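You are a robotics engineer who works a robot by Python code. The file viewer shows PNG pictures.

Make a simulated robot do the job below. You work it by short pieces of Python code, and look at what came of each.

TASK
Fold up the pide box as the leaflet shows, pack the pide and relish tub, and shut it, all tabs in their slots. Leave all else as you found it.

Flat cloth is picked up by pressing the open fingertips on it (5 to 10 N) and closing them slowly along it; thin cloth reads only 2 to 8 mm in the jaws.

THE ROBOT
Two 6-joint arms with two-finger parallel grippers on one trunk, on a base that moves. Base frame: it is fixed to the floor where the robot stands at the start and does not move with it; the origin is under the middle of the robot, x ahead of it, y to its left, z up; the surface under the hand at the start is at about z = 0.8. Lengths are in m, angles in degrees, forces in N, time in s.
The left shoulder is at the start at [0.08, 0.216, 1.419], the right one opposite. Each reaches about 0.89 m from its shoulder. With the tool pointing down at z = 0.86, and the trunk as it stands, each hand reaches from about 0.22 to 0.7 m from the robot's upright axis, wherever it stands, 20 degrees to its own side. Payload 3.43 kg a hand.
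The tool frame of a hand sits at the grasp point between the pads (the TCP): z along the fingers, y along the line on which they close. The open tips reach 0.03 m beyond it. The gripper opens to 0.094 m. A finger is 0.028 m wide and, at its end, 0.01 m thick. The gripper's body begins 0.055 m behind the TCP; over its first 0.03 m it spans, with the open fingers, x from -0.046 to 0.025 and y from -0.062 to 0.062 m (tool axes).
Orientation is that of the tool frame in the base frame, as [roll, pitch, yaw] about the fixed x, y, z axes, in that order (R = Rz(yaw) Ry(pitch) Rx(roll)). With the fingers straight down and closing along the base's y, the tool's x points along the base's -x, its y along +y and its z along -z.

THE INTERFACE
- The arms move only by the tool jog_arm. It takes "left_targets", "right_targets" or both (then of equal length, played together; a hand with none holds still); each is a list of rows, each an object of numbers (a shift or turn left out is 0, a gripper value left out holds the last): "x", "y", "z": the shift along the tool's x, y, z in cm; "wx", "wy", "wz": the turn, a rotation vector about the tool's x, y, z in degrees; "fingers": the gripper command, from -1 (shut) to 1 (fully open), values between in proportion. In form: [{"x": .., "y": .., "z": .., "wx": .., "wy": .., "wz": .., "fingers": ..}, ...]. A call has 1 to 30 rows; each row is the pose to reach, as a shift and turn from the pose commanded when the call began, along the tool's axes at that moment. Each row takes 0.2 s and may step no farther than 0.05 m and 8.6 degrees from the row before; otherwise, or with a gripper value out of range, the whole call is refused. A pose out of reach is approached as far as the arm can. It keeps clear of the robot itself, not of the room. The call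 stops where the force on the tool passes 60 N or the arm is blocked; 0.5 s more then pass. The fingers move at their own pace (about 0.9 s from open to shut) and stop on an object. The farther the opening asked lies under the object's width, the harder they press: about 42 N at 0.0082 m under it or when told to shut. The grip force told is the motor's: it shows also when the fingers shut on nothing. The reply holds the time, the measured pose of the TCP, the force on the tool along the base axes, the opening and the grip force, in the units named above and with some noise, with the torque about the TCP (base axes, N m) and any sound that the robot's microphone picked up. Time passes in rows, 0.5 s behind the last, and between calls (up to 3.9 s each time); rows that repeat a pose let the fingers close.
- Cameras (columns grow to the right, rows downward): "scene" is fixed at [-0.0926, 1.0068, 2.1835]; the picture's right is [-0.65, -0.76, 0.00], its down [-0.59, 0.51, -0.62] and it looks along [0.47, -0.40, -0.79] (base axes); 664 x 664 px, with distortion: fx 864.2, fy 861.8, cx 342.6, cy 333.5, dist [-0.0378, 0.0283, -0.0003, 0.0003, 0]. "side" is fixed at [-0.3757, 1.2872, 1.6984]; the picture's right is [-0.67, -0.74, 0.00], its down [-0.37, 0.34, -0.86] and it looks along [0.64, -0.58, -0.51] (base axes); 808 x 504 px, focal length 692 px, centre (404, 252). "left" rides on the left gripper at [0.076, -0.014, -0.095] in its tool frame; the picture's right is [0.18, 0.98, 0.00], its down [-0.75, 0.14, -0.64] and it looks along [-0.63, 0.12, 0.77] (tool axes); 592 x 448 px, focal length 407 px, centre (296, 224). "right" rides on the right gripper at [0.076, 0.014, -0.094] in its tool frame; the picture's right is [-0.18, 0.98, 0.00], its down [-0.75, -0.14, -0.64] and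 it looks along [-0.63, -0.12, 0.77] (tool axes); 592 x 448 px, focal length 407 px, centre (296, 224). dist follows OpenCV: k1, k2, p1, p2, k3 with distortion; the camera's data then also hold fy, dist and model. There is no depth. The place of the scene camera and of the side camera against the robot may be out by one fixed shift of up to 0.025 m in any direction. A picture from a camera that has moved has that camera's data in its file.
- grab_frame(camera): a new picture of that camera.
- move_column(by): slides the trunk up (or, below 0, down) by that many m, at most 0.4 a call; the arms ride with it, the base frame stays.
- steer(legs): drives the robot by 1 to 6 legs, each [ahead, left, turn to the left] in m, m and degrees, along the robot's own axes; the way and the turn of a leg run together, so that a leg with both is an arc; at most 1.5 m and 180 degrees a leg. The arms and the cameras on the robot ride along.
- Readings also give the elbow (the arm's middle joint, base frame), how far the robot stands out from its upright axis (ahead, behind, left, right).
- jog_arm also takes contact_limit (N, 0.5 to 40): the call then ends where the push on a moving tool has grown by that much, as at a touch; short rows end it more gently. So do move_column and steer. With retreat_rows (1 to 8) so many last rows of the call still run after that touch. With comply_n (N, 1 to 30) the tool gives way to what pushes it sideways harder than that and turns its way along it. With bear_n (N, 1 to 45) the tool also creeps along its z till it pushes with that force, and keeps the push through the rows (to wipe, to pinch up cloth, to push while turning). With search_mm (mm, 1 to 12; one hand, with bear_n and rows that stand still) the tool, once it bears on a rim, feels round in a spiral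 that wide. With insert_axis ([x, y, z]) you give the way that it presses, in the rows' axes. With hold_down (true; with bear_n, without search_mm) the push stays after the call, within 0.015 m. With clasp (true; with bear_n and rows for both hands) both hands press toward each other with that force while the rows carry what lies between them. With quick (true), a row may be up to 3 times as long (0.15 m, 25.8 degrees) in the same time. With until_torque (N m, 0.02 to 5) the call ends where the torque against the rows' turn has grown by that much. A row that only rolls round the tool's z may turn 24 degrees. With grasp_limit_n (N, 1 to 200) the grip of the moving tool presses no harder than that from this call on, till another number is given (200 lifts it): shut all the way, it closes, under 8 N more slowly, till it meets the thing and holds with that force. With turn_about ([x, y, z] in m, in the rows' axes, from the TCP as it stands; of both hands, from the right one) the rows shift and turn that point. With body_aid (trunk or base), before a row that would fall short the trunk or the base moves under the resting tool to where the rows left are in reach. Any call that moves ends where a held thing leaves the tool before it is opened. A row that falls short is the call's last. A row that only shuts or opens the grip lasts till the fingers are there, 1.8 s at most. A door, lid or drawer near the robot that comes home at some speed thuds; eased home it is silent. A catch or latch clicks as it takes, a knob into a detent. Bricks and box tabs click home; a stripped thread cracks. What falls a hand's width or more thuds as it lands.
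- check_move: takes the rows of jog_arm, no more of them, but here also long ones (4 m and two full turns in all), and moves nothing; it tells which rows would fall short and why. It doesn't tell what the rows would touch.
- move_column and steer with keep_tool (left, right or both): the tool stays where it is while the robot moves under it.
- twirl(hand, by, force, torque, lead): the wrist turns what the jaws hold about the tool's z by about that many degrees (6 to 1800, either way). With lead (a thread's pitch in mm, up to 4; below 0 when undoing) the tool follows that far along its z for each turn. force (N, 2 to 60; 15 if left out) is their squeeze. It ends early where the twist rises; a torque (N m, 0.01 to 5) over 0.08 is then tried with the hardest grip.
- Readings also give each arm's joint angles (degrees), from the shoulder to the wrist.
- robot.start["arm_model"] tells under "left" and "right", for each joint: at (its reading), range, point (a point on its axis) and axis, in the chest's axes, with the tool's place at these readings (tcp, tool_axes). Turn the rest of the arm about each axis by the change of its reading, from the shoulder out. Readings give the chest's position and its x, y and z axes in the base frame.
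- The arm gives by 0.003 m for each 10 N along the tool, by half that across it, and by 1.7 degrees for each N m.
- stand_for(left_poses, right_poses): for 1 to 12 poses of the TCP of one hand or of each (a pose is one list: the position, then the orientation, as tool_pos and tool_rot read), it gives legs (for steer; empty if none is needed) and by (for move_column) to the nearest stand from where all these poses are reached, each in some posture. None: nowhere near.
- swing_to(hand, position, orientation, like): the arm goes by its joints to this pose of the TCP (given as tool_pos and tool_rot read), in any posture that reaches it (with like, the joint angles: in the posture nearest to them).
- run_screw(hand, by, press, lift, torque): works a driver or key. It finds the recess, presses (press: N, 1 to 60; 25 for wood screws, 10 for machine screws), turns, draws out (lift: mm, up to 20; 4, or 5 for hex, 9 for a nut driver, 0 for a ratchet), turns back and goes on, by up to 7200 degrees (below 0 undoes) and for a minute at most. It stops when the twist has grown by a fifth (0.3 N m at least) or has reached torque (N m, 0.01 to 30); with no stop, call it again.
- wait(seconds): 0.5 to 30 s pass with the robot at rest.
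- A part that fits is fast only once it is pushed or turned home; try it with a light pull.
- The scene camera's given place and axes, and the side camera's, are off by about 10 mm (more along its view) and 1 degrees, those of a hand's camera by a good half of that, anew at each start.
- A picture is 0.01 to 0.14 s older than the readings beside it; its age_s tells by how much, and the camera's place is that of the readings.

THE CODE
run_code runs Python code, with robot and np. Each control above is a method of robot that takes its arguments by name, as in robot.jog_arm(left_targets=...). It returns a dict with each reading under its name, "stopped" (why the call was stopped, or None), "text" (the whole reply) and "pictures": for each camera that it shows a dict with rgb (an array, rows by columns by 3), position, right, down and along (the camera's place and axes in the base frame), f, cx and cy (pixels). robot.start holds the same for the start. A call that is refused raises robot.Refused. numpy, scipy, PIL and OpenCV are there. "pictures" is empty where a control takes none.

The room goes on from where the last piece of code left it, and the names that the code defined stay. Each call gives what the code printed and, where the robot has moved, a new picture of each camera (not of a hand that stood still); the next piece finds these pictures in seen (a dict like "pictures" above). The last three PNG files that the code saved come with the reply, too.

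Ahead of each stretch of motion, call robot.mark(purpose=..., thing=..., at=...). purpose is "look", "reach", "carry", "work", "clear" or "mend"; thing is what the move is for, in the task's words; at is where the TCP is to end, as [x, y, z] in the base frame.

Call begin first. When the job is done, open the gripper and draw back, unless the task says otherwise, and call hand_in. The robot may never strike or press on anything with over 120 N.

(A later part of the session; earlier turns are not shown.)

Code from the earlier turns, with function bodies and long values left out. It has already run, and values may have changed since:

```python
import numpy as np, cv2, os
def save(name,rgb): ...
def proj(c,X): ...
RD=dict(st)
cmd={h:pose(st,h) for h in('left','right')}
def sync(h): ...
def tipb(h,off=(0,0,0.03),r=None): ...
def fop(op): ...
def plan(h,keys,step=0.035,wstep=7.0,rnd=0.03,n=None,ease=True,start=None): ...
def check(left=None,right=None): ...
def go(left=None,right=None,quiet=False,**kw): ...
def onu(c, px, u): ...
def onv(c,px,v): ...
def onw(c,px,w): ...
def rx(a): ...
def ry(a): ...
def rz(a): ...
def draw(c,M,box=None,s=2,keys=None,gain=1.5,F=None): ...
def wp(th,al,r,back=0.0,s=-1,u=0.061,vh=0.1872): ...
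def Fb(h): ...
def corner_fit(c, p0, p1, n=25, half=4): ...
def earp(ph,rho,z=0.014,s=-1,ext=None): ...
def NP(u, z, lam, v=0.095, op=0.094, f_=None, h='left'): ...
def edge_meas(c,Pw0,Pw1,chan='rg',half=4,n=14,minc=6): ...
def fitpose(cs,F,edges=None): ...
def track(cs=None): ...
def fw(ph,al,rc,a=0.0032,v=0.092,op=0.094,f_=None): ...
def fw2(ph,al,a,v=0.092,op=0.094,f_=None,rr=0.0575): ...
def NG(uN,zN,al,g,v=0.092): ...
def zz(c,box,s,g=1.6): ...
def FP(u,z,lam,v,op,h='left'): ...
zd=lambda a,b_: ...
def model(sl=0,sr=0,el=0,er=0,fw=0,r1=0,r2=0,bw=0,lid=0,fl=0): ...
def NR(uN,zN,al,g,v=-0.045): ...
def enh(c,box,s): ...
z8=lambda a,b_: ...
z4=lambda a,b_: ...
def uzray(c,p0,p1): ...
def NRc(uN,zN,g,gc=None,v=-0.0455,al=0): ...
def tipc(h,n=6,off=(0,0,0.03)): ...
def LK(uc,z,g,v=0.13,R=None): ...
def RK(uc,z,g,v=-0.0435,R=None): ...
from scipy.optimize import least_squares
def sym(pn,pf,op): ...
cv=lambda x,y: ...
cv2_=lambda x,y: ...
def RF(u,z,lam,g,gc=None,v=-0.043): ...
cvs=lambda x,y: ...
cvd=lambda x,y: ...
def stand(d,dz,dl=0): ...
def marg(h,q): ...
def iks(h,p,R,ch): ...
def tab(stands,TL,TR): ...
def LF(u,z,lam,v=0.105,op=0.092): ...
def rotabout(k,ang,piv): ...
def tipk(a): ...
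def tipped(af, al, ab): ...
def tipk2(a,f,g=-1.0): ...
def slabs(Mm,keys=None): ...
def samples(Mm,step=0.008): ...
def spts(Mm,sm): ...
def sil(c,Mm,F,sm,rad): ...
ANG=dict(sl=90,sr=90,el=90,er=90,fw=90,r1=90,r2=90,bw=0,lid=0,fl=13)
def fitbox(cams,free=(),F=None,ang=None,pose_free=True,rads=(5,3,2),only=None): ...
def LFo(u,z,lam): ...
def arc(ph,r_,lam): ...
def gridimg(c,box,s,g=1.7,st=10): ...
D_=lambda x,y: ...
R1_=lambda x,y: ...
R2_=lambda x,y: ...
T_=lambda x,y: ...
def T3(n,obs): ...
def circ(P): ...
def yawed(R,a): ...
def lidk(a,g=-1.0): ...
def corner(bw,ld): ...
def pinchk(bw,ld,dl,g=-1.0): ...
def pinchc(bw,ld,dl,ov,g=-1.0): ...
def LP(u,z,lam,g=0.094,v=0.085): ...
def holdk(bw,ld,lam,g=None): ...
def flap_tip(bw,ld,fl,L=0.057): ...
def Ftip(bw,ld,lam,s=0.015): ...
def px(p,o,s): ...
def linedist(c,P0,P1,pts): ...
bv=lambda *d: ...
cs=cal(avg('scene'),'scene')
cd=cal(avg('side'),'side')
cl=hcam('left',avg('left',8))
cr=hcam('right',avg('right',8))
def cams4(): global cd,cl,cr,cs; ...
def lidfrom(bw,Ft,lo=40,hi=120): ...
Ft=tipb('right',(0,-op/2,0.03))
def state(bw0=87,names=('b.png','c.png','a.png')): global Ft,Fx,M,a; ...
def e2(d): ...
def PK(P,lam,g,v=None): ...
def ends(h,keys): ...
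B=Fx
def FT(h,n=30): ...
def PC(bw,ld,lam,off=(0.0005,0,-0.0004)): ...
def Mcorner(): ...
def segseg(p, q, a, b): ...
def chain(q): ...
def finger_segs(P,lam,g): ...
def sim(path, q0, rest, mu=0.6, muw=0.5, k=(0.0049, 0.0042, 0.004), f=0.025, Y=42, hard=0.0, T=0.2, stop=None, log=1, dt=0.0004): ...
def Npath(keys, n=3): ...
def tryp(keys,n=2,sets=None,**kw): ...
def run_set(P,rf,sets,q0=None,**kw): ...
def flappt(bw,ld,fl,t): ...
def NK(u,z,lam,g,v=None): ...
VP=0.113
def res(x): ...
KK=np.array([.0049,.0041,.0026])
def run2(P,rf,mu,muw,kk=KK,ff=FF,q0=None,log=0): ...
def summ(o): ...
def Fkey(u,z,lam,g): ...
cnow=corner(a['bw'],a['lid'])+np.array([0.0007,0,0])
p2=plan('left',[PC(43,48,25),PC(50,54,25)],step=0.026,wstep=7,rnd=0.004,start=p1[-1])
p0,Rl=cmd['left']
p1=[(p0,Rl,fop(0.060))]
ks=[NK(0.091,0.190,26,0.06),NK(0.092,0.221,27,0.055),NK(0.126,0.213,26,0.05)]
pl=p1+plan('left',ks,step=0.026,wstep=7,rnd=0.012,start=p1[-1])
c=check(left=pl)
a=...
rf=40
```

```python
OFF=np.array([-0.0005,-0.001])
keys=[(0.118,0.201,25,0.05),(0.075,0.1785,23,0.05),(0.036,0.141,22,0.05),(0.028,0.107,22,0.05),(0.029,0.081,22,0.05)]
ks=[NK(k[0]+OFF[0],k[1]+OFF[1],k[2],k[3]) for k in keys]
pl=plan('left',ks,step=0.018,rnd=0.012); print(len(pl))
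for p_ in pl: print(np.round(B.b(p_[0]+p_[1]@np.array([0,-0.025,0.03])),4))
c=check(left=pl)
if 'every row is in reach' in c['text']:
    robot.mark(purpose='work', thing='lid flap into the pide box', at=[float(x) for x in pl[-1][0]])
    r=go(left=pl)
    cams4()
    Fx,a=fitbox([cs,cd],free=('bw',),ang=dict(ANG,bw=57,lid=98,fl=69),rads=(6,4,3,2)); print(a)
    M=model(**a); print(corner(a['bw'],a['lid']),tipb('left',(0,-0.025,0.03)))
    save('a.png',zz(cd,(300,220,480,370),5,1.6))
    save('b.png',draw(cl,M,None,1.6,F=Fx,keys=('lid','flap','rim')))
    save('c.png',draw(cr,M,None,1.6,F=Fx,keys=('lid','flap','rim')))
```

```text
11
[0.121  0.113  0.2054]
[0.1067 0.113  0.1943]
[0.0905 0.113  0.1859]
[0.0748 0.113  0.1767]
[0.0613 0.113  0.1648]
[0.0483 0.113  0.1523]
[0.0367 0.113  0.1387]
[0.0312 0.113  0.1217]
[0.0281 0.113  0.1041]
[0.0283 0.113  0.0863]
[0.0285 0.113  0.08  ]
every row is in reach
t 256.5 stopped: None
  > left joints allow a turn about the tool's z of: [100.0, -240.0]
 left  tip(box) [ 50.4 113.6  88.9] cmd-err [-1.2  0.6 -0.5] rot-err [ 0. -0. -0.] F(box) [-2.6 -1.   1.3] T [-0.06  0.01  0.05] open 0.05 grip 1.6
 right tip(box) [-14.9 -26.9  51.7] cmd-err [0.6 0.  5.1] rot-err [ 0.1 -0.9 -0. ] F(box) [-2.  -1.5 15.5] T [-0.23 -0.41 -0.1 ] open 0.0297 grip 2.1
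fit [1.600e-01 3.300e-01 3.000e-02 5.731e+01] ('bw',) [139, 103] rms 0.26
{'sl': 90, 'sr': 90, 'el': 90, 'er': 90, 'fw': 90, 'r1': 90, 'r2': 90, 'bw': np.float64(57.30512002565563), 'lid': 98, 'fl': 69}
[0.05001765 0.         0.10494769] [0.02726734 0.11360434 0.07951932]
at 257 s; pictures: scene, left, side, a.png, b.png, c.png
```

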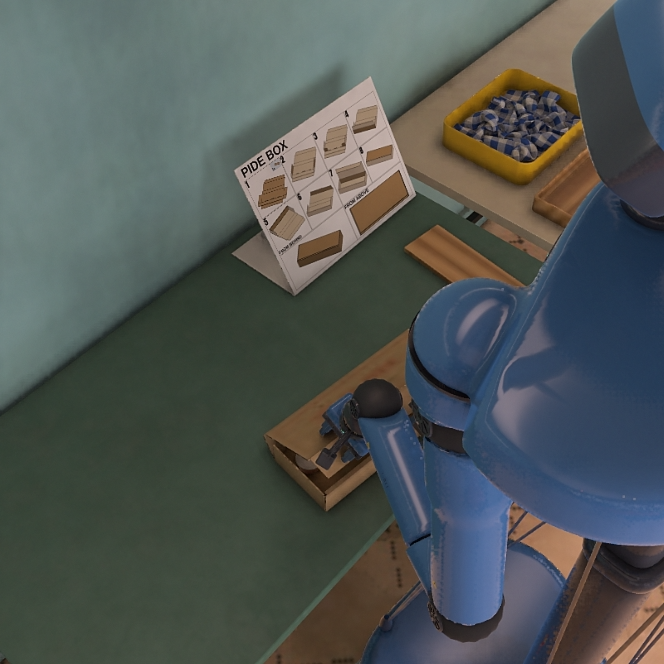

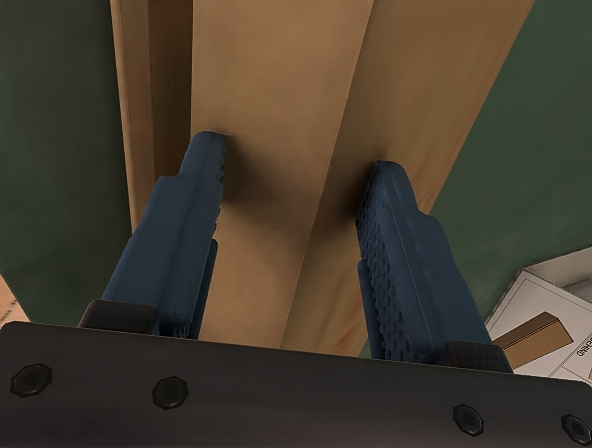

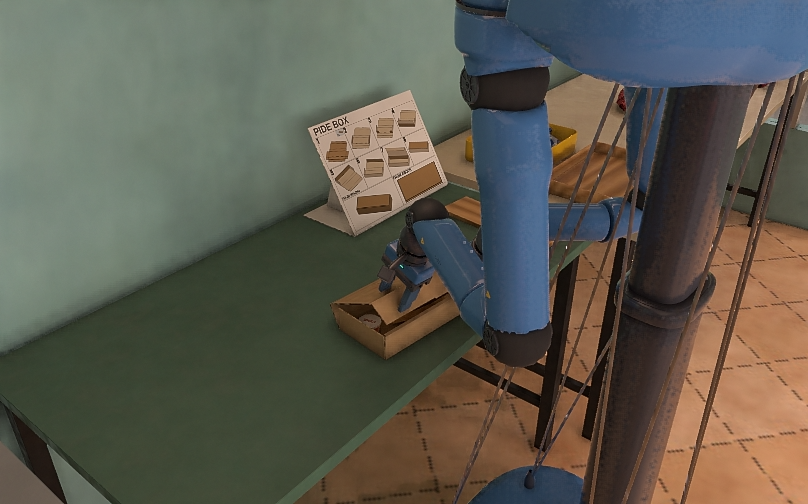

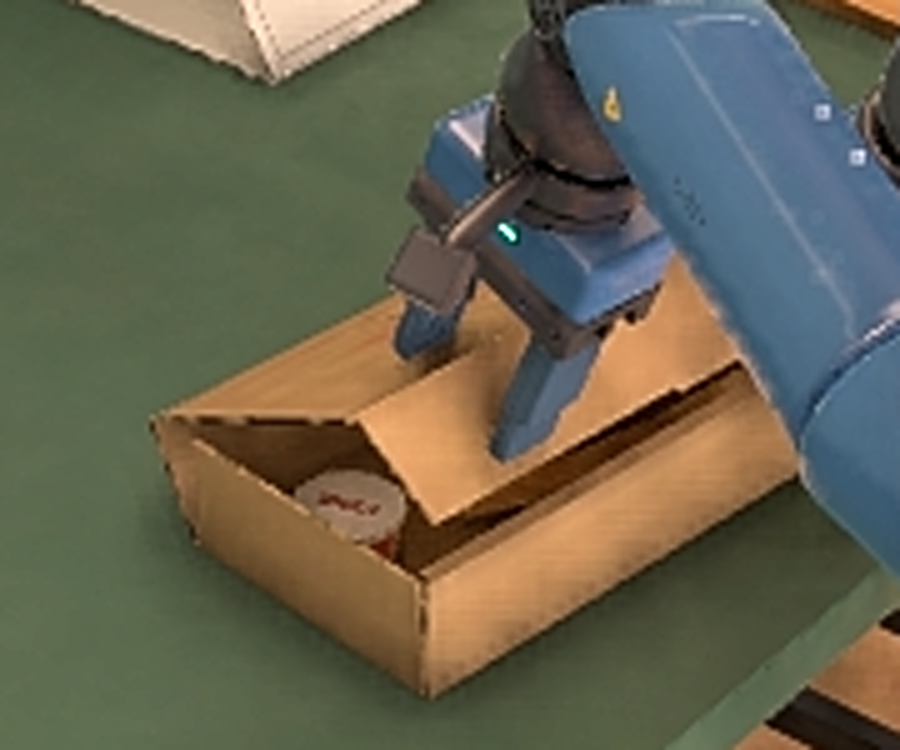

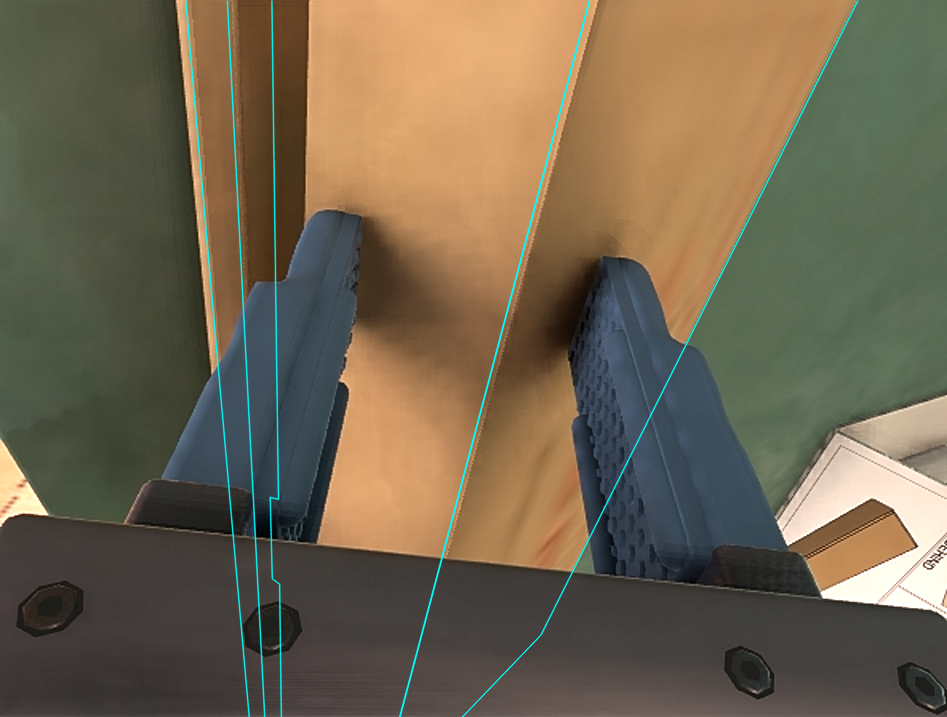

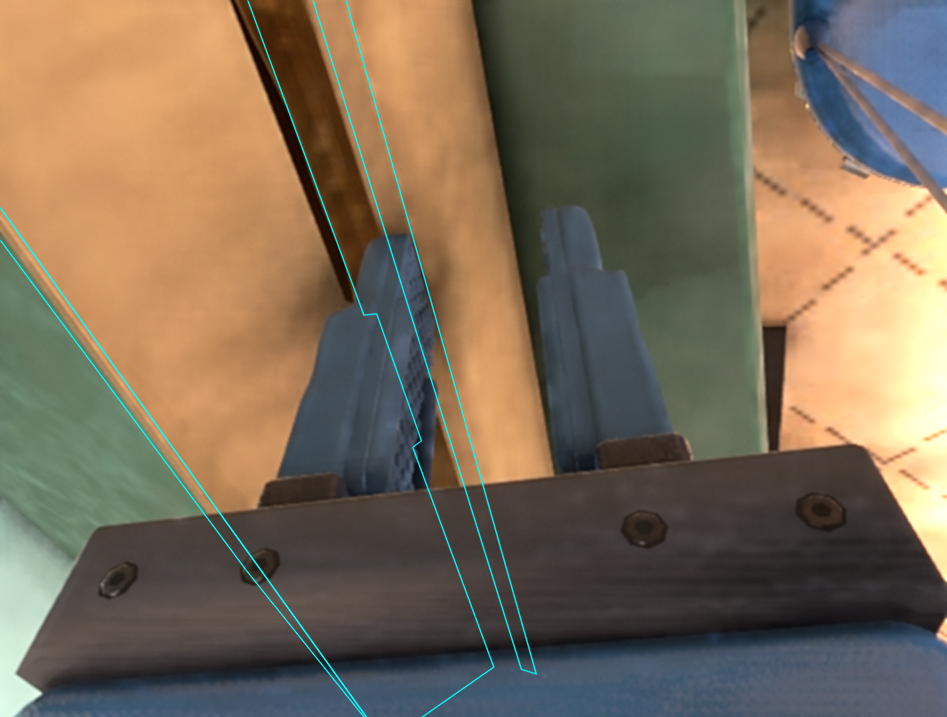

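```python
P16=lambda p:px(p,(0,0),1.6)
def res(x):
    M=model(**dict(ANG,bw=x[0],lid=x[1],fl=x[2])); r=[]
    r+=[0.3*e for e in linedist(cl,M['flap'][0],M['flap'][7]*[1,0,1],[P16((598,0)),P16((448,556))])]
    r+=[0.3*e for e in linedist(cl,M['flap'][1],M['flap'][2],[P16((309,0)),P16((305,215))])]
    r+=[0.3*e for e in linedist(cr,M['flap'][6],M['flap'][5],[P16((232,0)),P16((346,300))])]
    r+=list(proj(cd,Fx.w(M['flap'][0][None]))[0]-px((357,420),(300,220),5))+list(proj(cd,Fx.w(M['flap'][1][None]))[0]-px((436,524),(300,220),5))
    r.append((x[0]-57.3)*0.5)
    return r
s=least_squares(res,[57,98,74]); print(s.x,np.round(s.fun,1),corner(*s.x[:2]),flap_tip(*s.x,L=0.054),flap_tip(*s.x),tipb('left',(0,0.025,0.03)))
q_now=s.x.copy()
```

```text
[58.31215418 96.14752224 79.68334794] [ 0.  -0.3 -0.1 -0.2 -0.3 -0.1 -1.2 -0.1 -0.2  0.7  0.5] [0.05000232 0.         0.10724484] [0.01837107 0.         0.06347882] [0.01661377 0.         0.06104738] [0.07362651 0.11356457 0.09824965]
at 257 s; pictures: none, as the robot has not moved
```

```python
S_=0.0255
print(Ftip(58.3,96.1,22,S_), B.b(cmd['left'][0]+cmd['left'][1]@np.array([0,0.025,0.03])))
OFF=np.array([0.0003,-0.0005])
way=[(59.5,99,22,0.05),(63,98.5,17,0.052),(67,98.5,12,0.06),(72,98.5,10,0.072)]
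lk=[LP(*(Ftip(w[0],w[1],w[2],s=S_)+OFF),w[2],w[3],v=VP) for w in way]
pl=plan('left',lk,step=0.006,wstep=4,rnd=0.002)
fg=[q[2] for q in pl]
for q_ in pl: 
    h_=(q_[2]+1)*0.0235
    print(np.round(B.b(q_[0]+q_[1]@np.array([0,h_,0.03])),4),np.round(B.b(q_[0]+q_[1]@np.array([0,-h_,0.03])),4))
pl=[(q[0],q[1],fg[min(i+1,len(fg)-1)]) for i,q in enumerate(pl)]
c=check(left=pl)
robot.mark(purpose='work', thing='lid flap into the pide box', at=[float(x) for x in pl[-1][0]])
r=go(left=pl+[pl[-1]]*3)
print(np.round(np.array(r['left_mean force'])@B.R,2))
def stateL(bw0=72):
    global Fx,a,M,Ft
    cams4()
    Fx,a=fitbox([cs,cd],free=('bw',),ang=dict(ANG,bw=bw0,lid=172-bw0,fl=75),rads=(6,4,3,2))
    bw=a['bw']; op=RD['left_opening']; Ft=tipb('left',(0,op/2,0.03))
    ld=lidfrom(bw,Ft,hi=130); c_=corner(bw,ld); ph=270-np.degrees(np.arcsin(min(1,(c_[0]-0.0072)/0.0557)))
    a=dict(ANG,bw=bw,lid=ld,fl=ph-bw-ld); M=model(**a)
    print('bw,lid,fl',round(bw,1),round(ld,1),round(a['fl'],1),'corner',np.round(c_,4),'tip',np.round(flap_tip(bw,ld,a['fl'],0.0557),4),'F',np.round(Ft,4))
    save('b.png',zz(cd,(320,260,470,370),6,1.6))
    save('c.png',draw(cl,M,None,1.5,F=Fx,keys=('rim','lid')))
    save('a.png',draw(cr,M,None,1.5,F=Fx,keys=('rim','lid')))
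stateL()
```

```text
[0.07380326 0.09787765] [0.07485919 0.113      0.09873033]
[0.0734 0.113  0.0964] [0.027  0.113  0.0777]
[0.0703 0.113  0.0917] [0.0238 0.113  0.0731]
[0.0662 0.113  0.0884] [0.0172 0.113  0.0722]
[0.0623 0.113  0.0851] [0.0085 0.113  0.071 ]
[0.0587 0.113  0.0816] [-0.0007  0.113   0.0691]
[0.056  0.113  0.0787] [-0.0083  0.113   0.0661]
[0.0533 0.113  0.0758] [-0.0159  0.113   0.0632]
[0.0524 0.113  0.0747] [-0.0185  0.113   0.0622]
every row is in reach
t 258.9 stopped: None
  > left_mean force: [17.7, 7.45, 26.99]
  > right_mean force: [-5.43, -4.69, 18.27]
  > left joints allow a turn about the tool's z of: [100.0, -240.0]
 left  tip(box) [ 29.2 115.4  82.1] cmd-err [10.4  2.3 13.2] rot-err [-0.1 -3.8  1.2] F(box) [19.   6.1 26.9] T [ 0.14 -1.53  0.43] open 0.0755 grip 11.7
 right tip(box) [-16.2 -27.   52.4] cmd-err [-0.6 -0.1  5.8] rot-err [ 0.3 -0.8  0. ] F(box) [-5.3 -4.2 17.2] T [ 0.09 -0.36  0.02] open 0.0296 grip 0.3
[17.99  6.72 26.99]
fit [-1.04 -0.1   1.62 64.52] ('bw',) [139, 107] rms 0.25
bw,lid,fl 64.5 95.3 74.3 corner [0.0398 0.     0.0988] tip [0.0072 0.     0.0537] F [0.0659 0.1161 0.0911]
at 259 s; pictures: scene, left, side, b.png, c.png, a.png
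```

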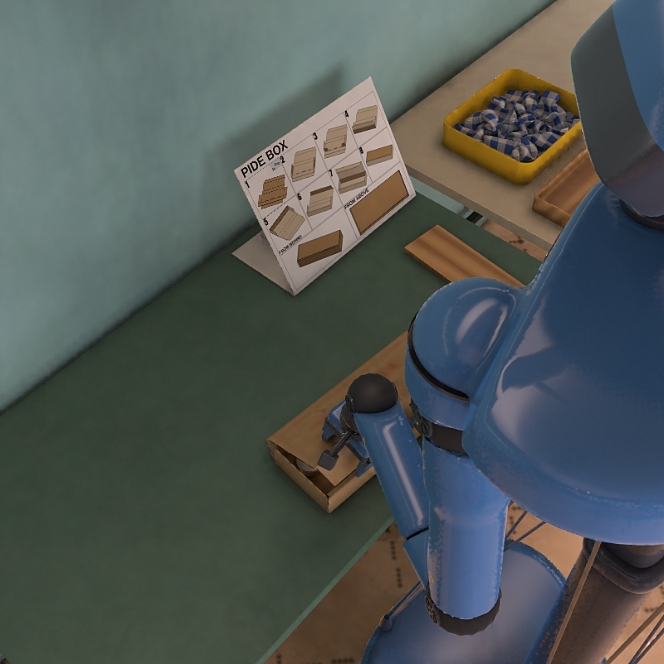

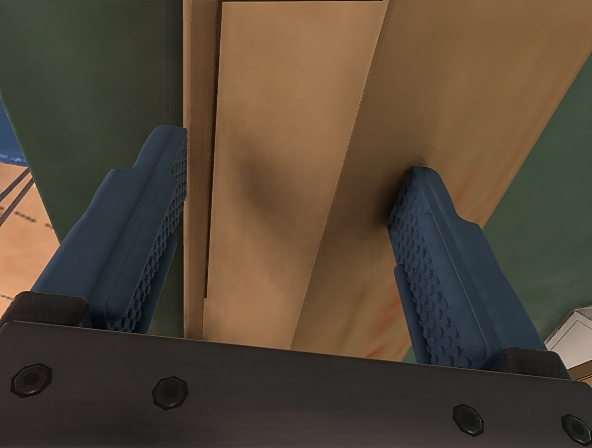

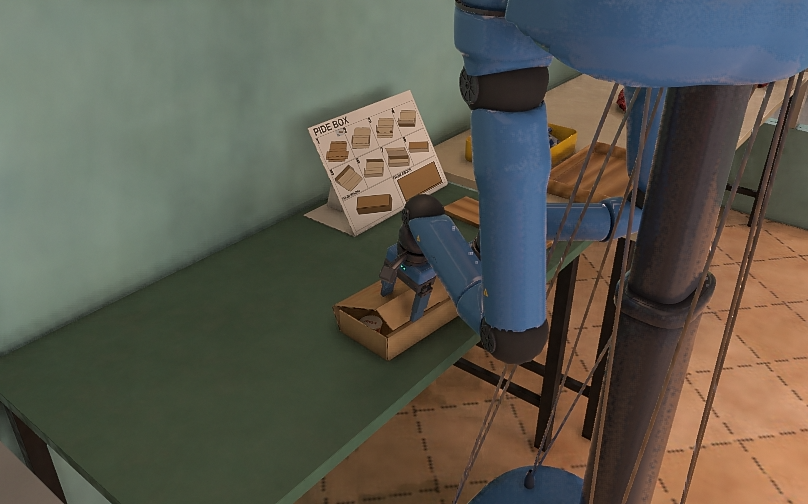

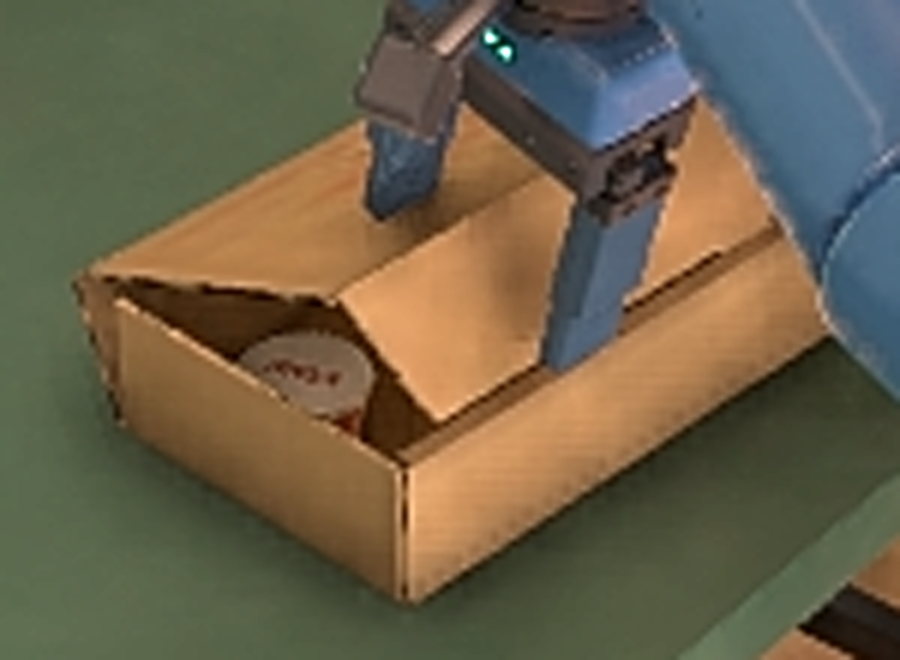

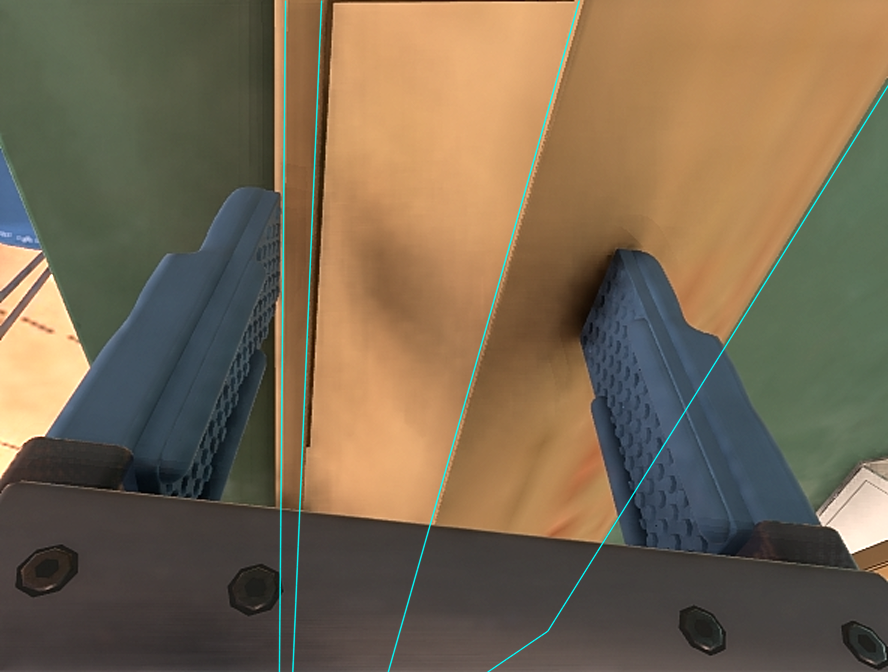

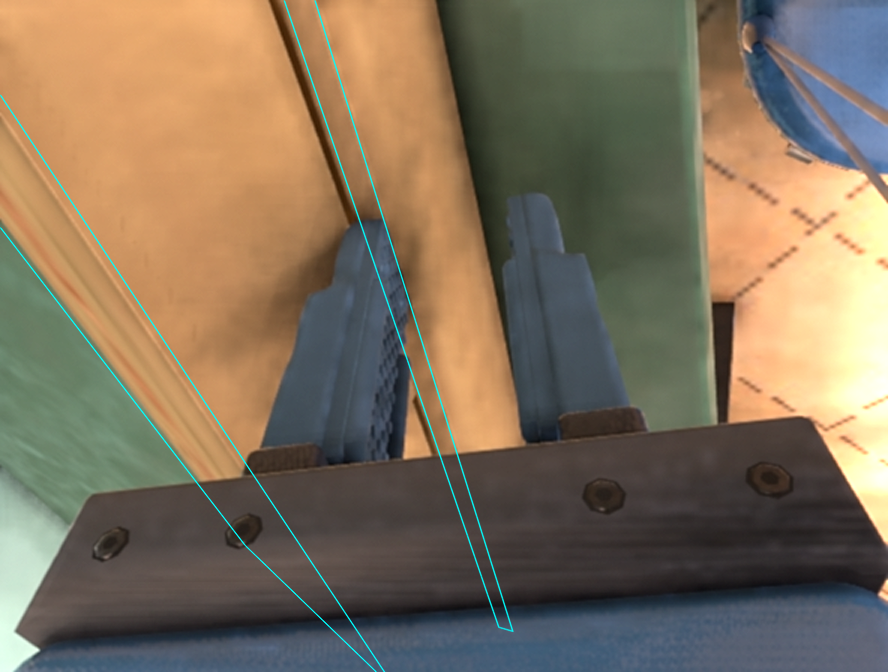

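```python
F_cmd=B.b(cmd['left'][0]+cmd['left'][1]@np.array([0,0.036,0.03])); print(F_cmd)
ks=[LP(0.0525,0.083,10,0.072,v=VP),LP(0.051,0.090,10,0.072,v=VP)]
pl=plan('left',ks,step=0.004,rnd=0.002); print(len(pl))
robot.mark(purpose='mend', thing='lid flap into the pide box', at=[float(x) for x in pl[-1][0]])
r=go(left=pl)
stateL(70)
```

```text
[0.05236517 0.113      0.07471217]
6
t 260.3 stopped: None
  > left joints allow a turn about the tool's z of: [100.0, -240.0]
 left  tip(box) [ 20.9 114.9  89.6] cmd-err [4.6 1.8 5.7] rot-err [ 0.  -1.4  1. ] F(box) [ 7.1  7.5 11.3] T [ 0.12 -0.62  0.31] open 0.0733 grip 4.8
 right tip(box) [-16.2 -26.8  52.3] cmd-err [-0.6 -0.   5.8] rot-err [ 0.4 -0.7 -0.1] F(box) [-4.5 -5.3 17.1] T [ 0.06 -0.34 -0.05] open 0.0296 grip 0.9
fit [-0.73 -0.33  1.69 75.74] ('bw',) [123, 104] rms 0.27
bw,lid,fl 75.7 82.8 86.8 corner [0.0305 0.     0.1054] tip [0.0072 0.     0.0548] F [0.0568 0.1155 0.0968]
at 260 s; pictures: scene, left, side, b.png, c.png, a.png
```

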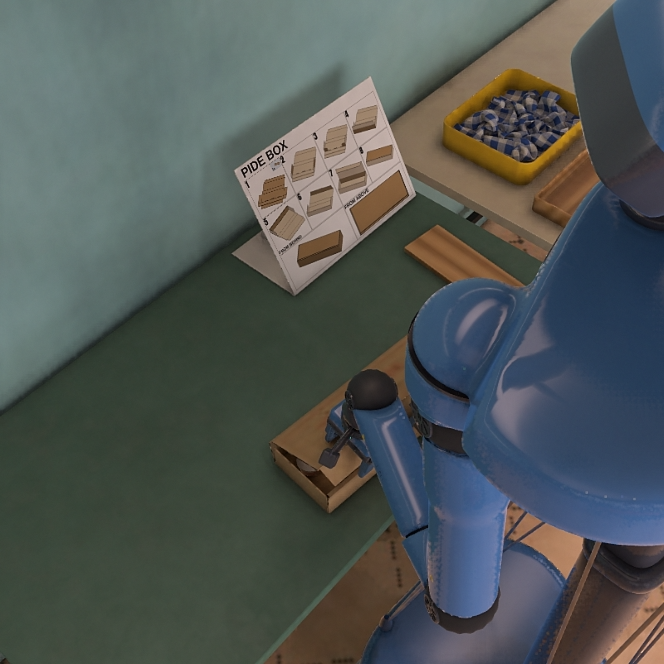

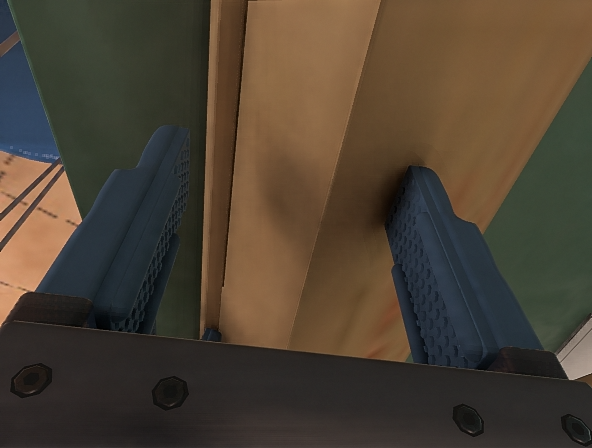

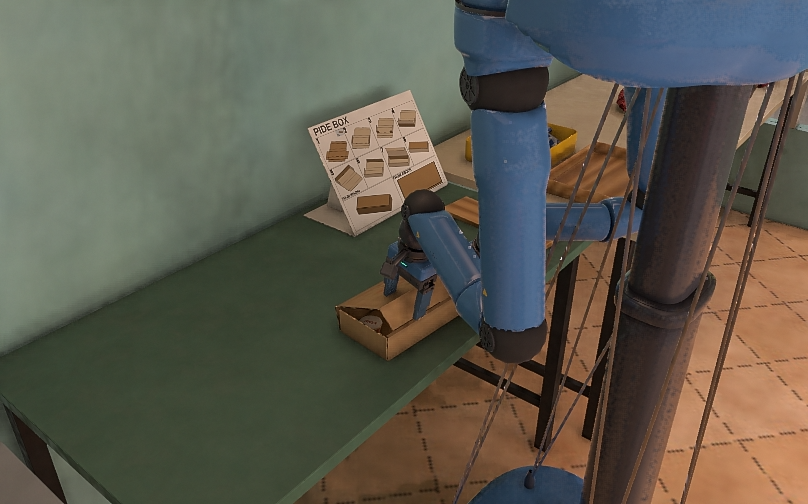

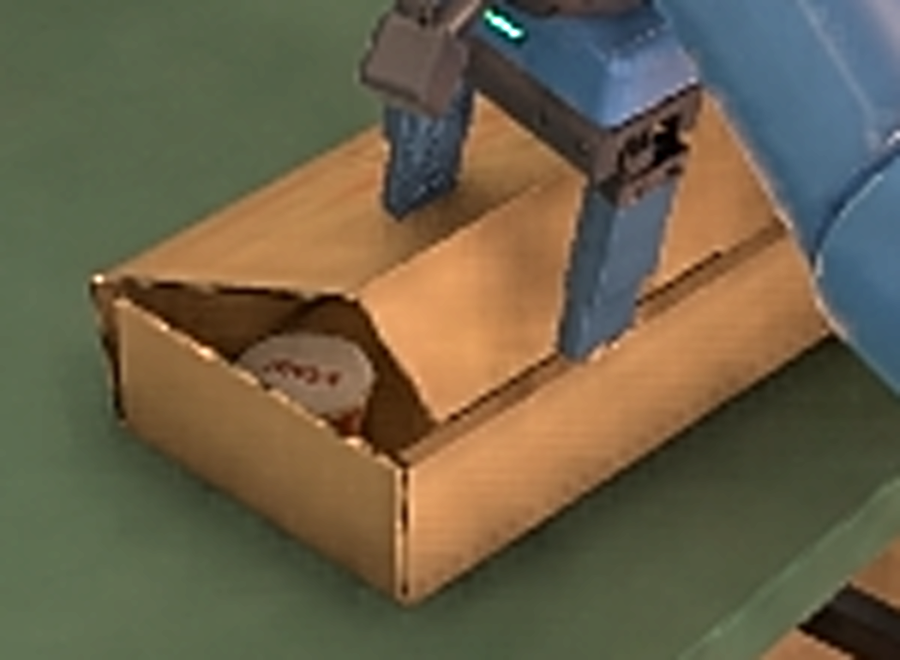

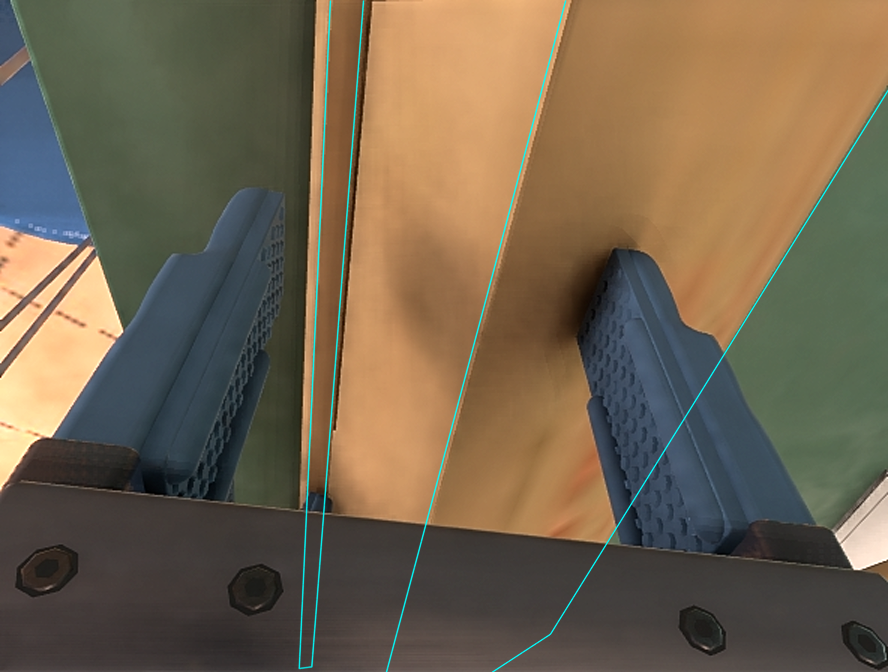

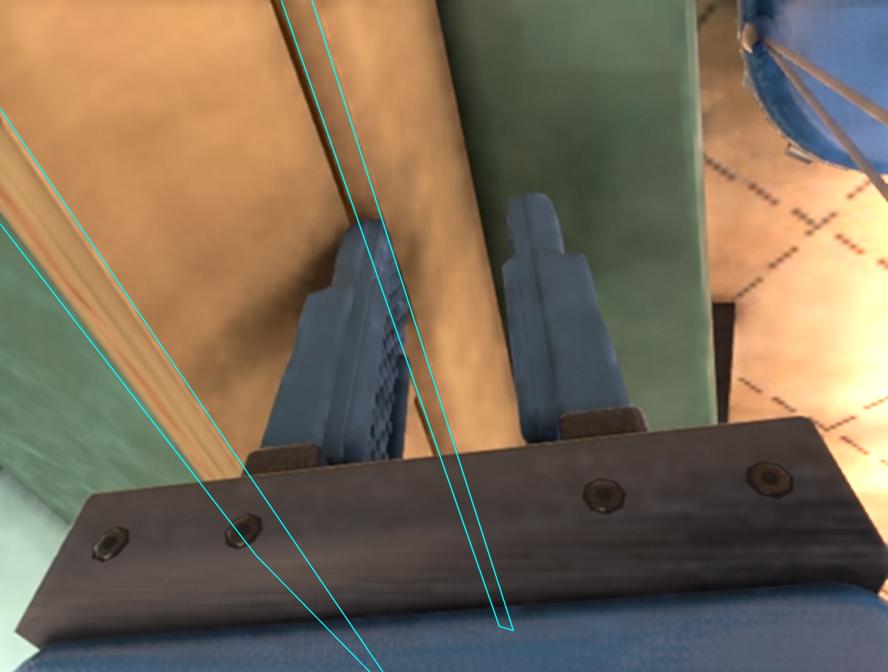

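```python
B=Fx
Fl=tipb('left',(0,RD['left_opening']/2,0.03)); Fr_=tipb('right',(0,-0.0148,0.03)); print(Fl,Fr_)
VP=float(Fl[1])+0.0005; VR=float(Fr_[1])
l1=plan('left',[LP(Fl[0]-0.0030,Fl[2]-0.0005,10,0.072,v=VP)],n=3)
r1=plan('right',[RF(Fr_[0],0.0605,20,0.0297,v=VR)],n=3)
r2=plan('right',[RF(0.0055,0.0605,20,0.0297,v=VR)],n=3,start=r1[-1])
l2=[l1[-1]]*2+plan('left',[LP(Fl[0]-0.0040,Fl[2]-0.0085,10,0.072,v=VP)],n=4,start=l1[-1])
pl=l1+l2; pr=r1+r2; pr=pr+[pr[-1]]*(len(pl)-len(pr))
c=check(left=pl,right=pr)
robot.mark(purpose='mend', thing='lid flap into the pide box', at=[float(x) for x in pl[-1][0]])
r=go(left=pl,right=pr)
stateL(76)
```

```text
[0.06090357 0.11407344 0.09683601] [-0.00241357 -0.02648676  0.05756866]
every row is in reach
t 262.4 stopped: None
  > left joints allow a turn about the tool's z of: [100.0, -240.0]
  > right joints allow a turn about the tool's z of: [200.0, -130.0]
 left  tip(box) [ 25.3 116.2  82.8] cmd-err [3.7 1.7 0.7] rot-err [-0.1 -0.2  0.1] F(box) [-0.   1.1  1.5] T [-0.05 -0.12  0.03] open 0.0722 grip 0.6
 right tip(box) [ -6.5 -26.4  54.1] cmd-err [ 2.   0.2 -1.3] rot-err [-0.2 -0.   0.2] F(box) [ 0.5 -0.   0.6] T [-0.02  0.04  0.01] open 0.0289 grip 0.1
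fit [ 3.26 -0.16  1.69 71.23] ('bw',) [137, 115] rms 0.26
bw,lid,fl 71.2 90.7 81.6 corner [0.0321 0.     0.0968] tip [0.0072 0.     0.0469] F [0.0608 0.1163 0.0892]
at 262 s; pictures: scene, right, left, side, b.png, c.png, a.png
```

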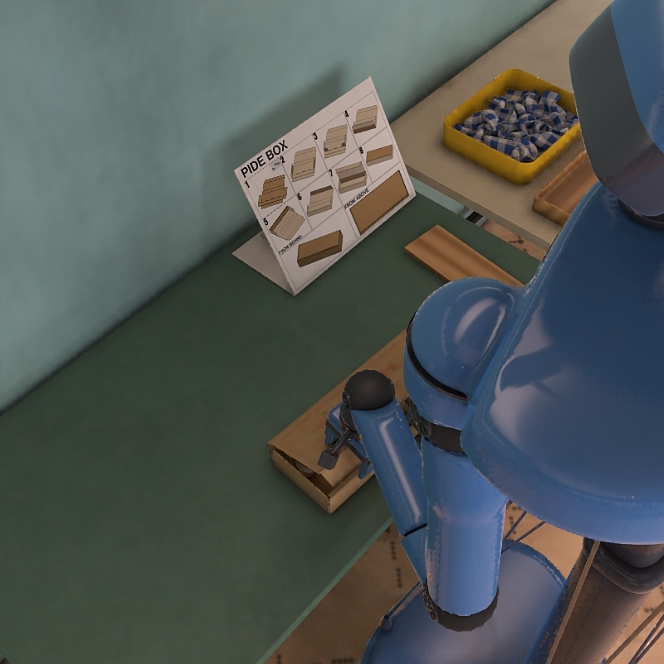

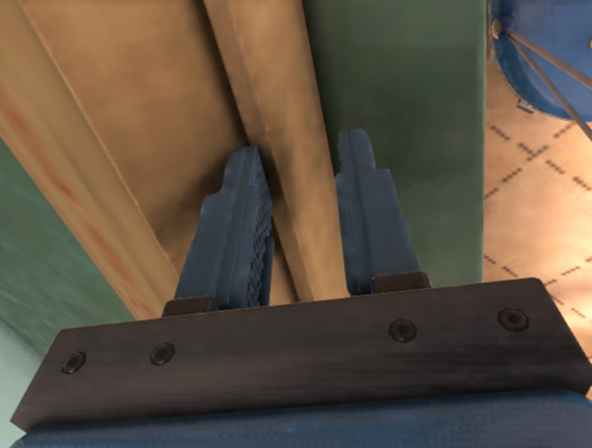

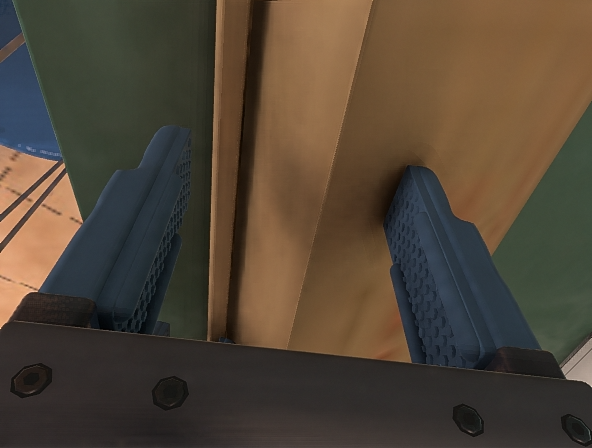

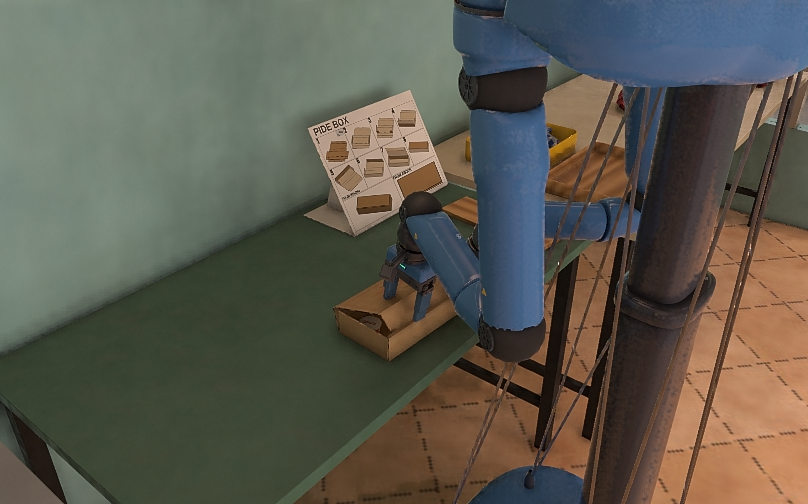

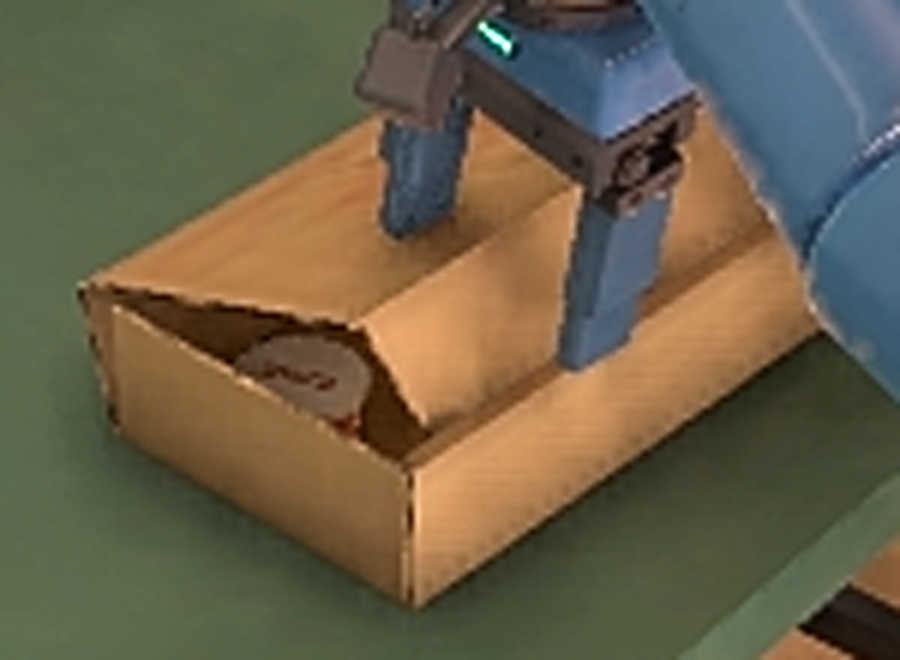

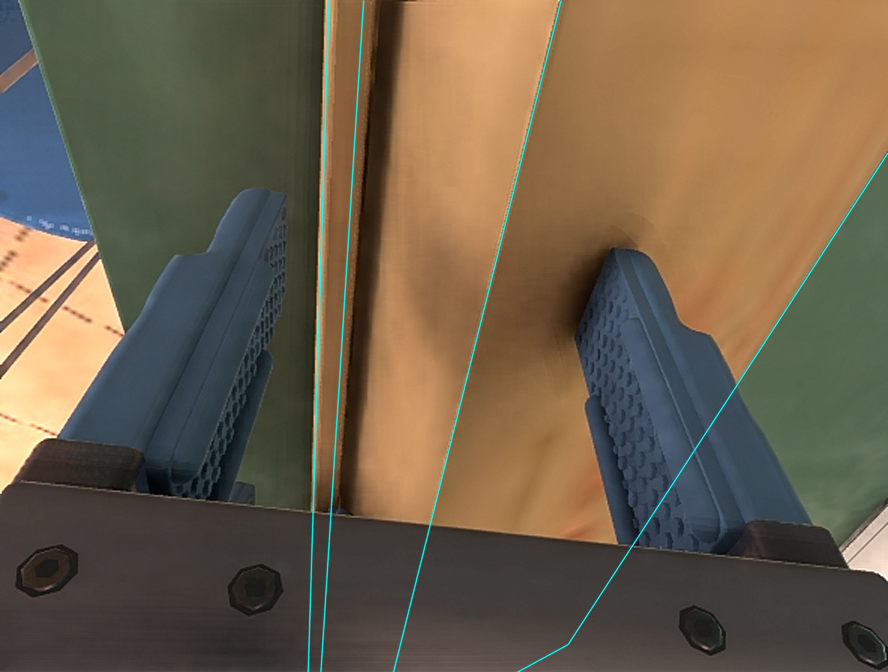

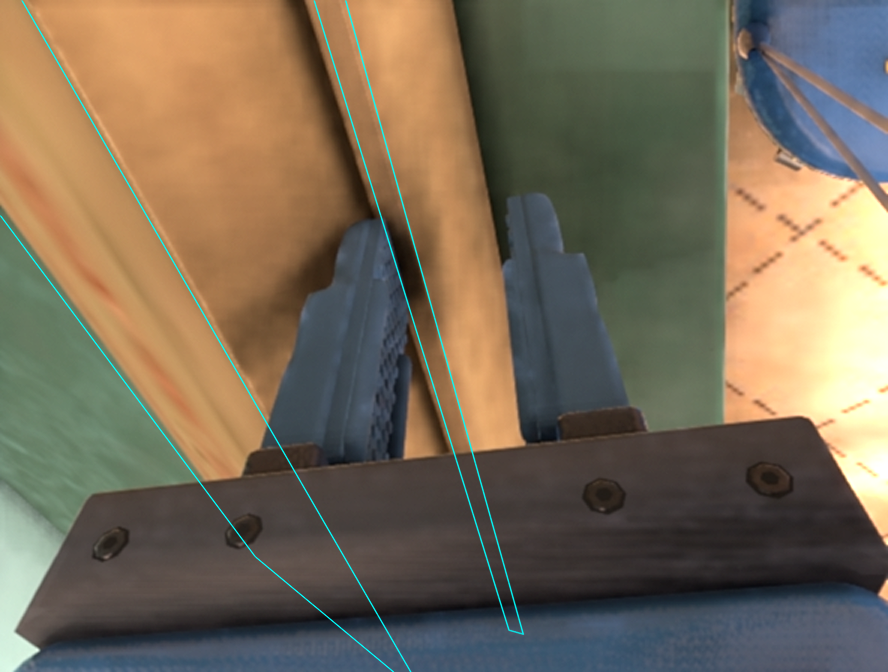

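```python
B=Fx; sync('left'); sync('right')
Fl=tipb('left',(0,RD['left_opening']/2,0.03)); Fr_=tipb('right',(0,-0.0145,0.03)); print(Fl,Fr_)
VP=float(Fl[1]); VR=float(Fr_[1])
ld=lidfrom(a['bw'],Fl,hi=130); S_=float(np.linalg.norm((Fl-corner(a['bw'],ld))[[0,2]])); print(a['bw'],ld,S_)
way=[(76,90),(80,92),(84,94),(85,95.8)]
lk=[LP(*Ftip(w[0],w[1],10,s=S_),10,0.072,v=VP) for w in way]
end=Ftip(85,95.8,10,s=S_)
pl=plan('left',lk,step=0.005,rnd=0.002,ease=False)
pl+=[(pl[-1][0]+bv(0,0,-d),pl[-1][1],pl[-1][2]) for d in (0.002,0.004,0.006,0.008)]
pr=plan('right',[RF(-0.012,0.068,20,0.0297,v=VR),RF(-0.026,0.085,20,0.04,v=VR)],n=len(pl)-5,rnd=0.004); pr+=[pr[-1]]*5
for p_ in pl: print(np.round(B.b(p_[0]+p_[1]@np.array([0,0.036,0.03])),4))
c=check(left=pl,right=pr)
robot.mark(purpose='work', thing='lid tab into its slot', at=[float(x) for x in pl[-5][0]])
r=go(left=pl,right=pr,contact_limit=9)
stateL(80)
```

```text
[0.06095715 0.11467029 0.08916693] [ 0.00309296 -0.02627074  0.05906865]
71.22833439779815 90.64032167171476 0.029845923155405685
[0.0574 0.1147 0.0861]
[0.0541 0.1147 0.083 ]
[0.0516 0.1147 0.0792]
[0.0492 0.1147 0.0753]
[0.047  0.1147 0.0714]
[0.045  0.1147 0.0673]
[0.0432 0.1147 0.0632]
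[0.0421 0.1147 0.0588]
[0.0421 0.1147 0.0568]
[0.0421 0.1147 0.0548]
[0.0421 0.1147 0.0528]
[0.0421 0.1147 0.0508]
every row is in reach
t 265.6 stopped: stopped in row 11 (left hand): the force on the tool changed by as much as was asked; the commanded pose now lies on the row's line, as far along as the tool got
  > left joints allow a turn about the tool's z of: [100.0, -230.0]
  > right joints allow a turn about the tool's z of: [200.0, -140.0]
  > heard: click
  > stopped in row 11 (left hand): the force on the tool changed by as much as was asked; the commanded pose now lies on the row's line, as far along as the tool got
 left  tip(box) [  5.3 113.1  51.5] cmd-err [-1.2 -1.5  7.1] rot-err [ 0.   0.2 -0.1] F(box) [0.  1.4 1.4] T [ 0.05 -0.03  0.  ] open 0.0723 grip 0.5
 right tip(box) [-46.2 -26.6  78. ] cmd-err [-1.2 -0.4 -0.2] rot-err [0.3 0.3 0.1] F(box) [-0.6 -0.5  0.1] T [0.03 0.02 0.  ] open 0.0393 grip 0.1
fit [-2.1  -1.04  0.8  80.23] ('bw',) [134, 106] rms 0.24
bw,lid,fl 80.2 100.8 78.9 corner [0.0169 0.     0.0556] tip [0.0072 0.     0.0007] F [0.0409 0.1131 0.0577]
at 266 s; pictures: scene, right, left, side, b.png, c.png, a.png
```

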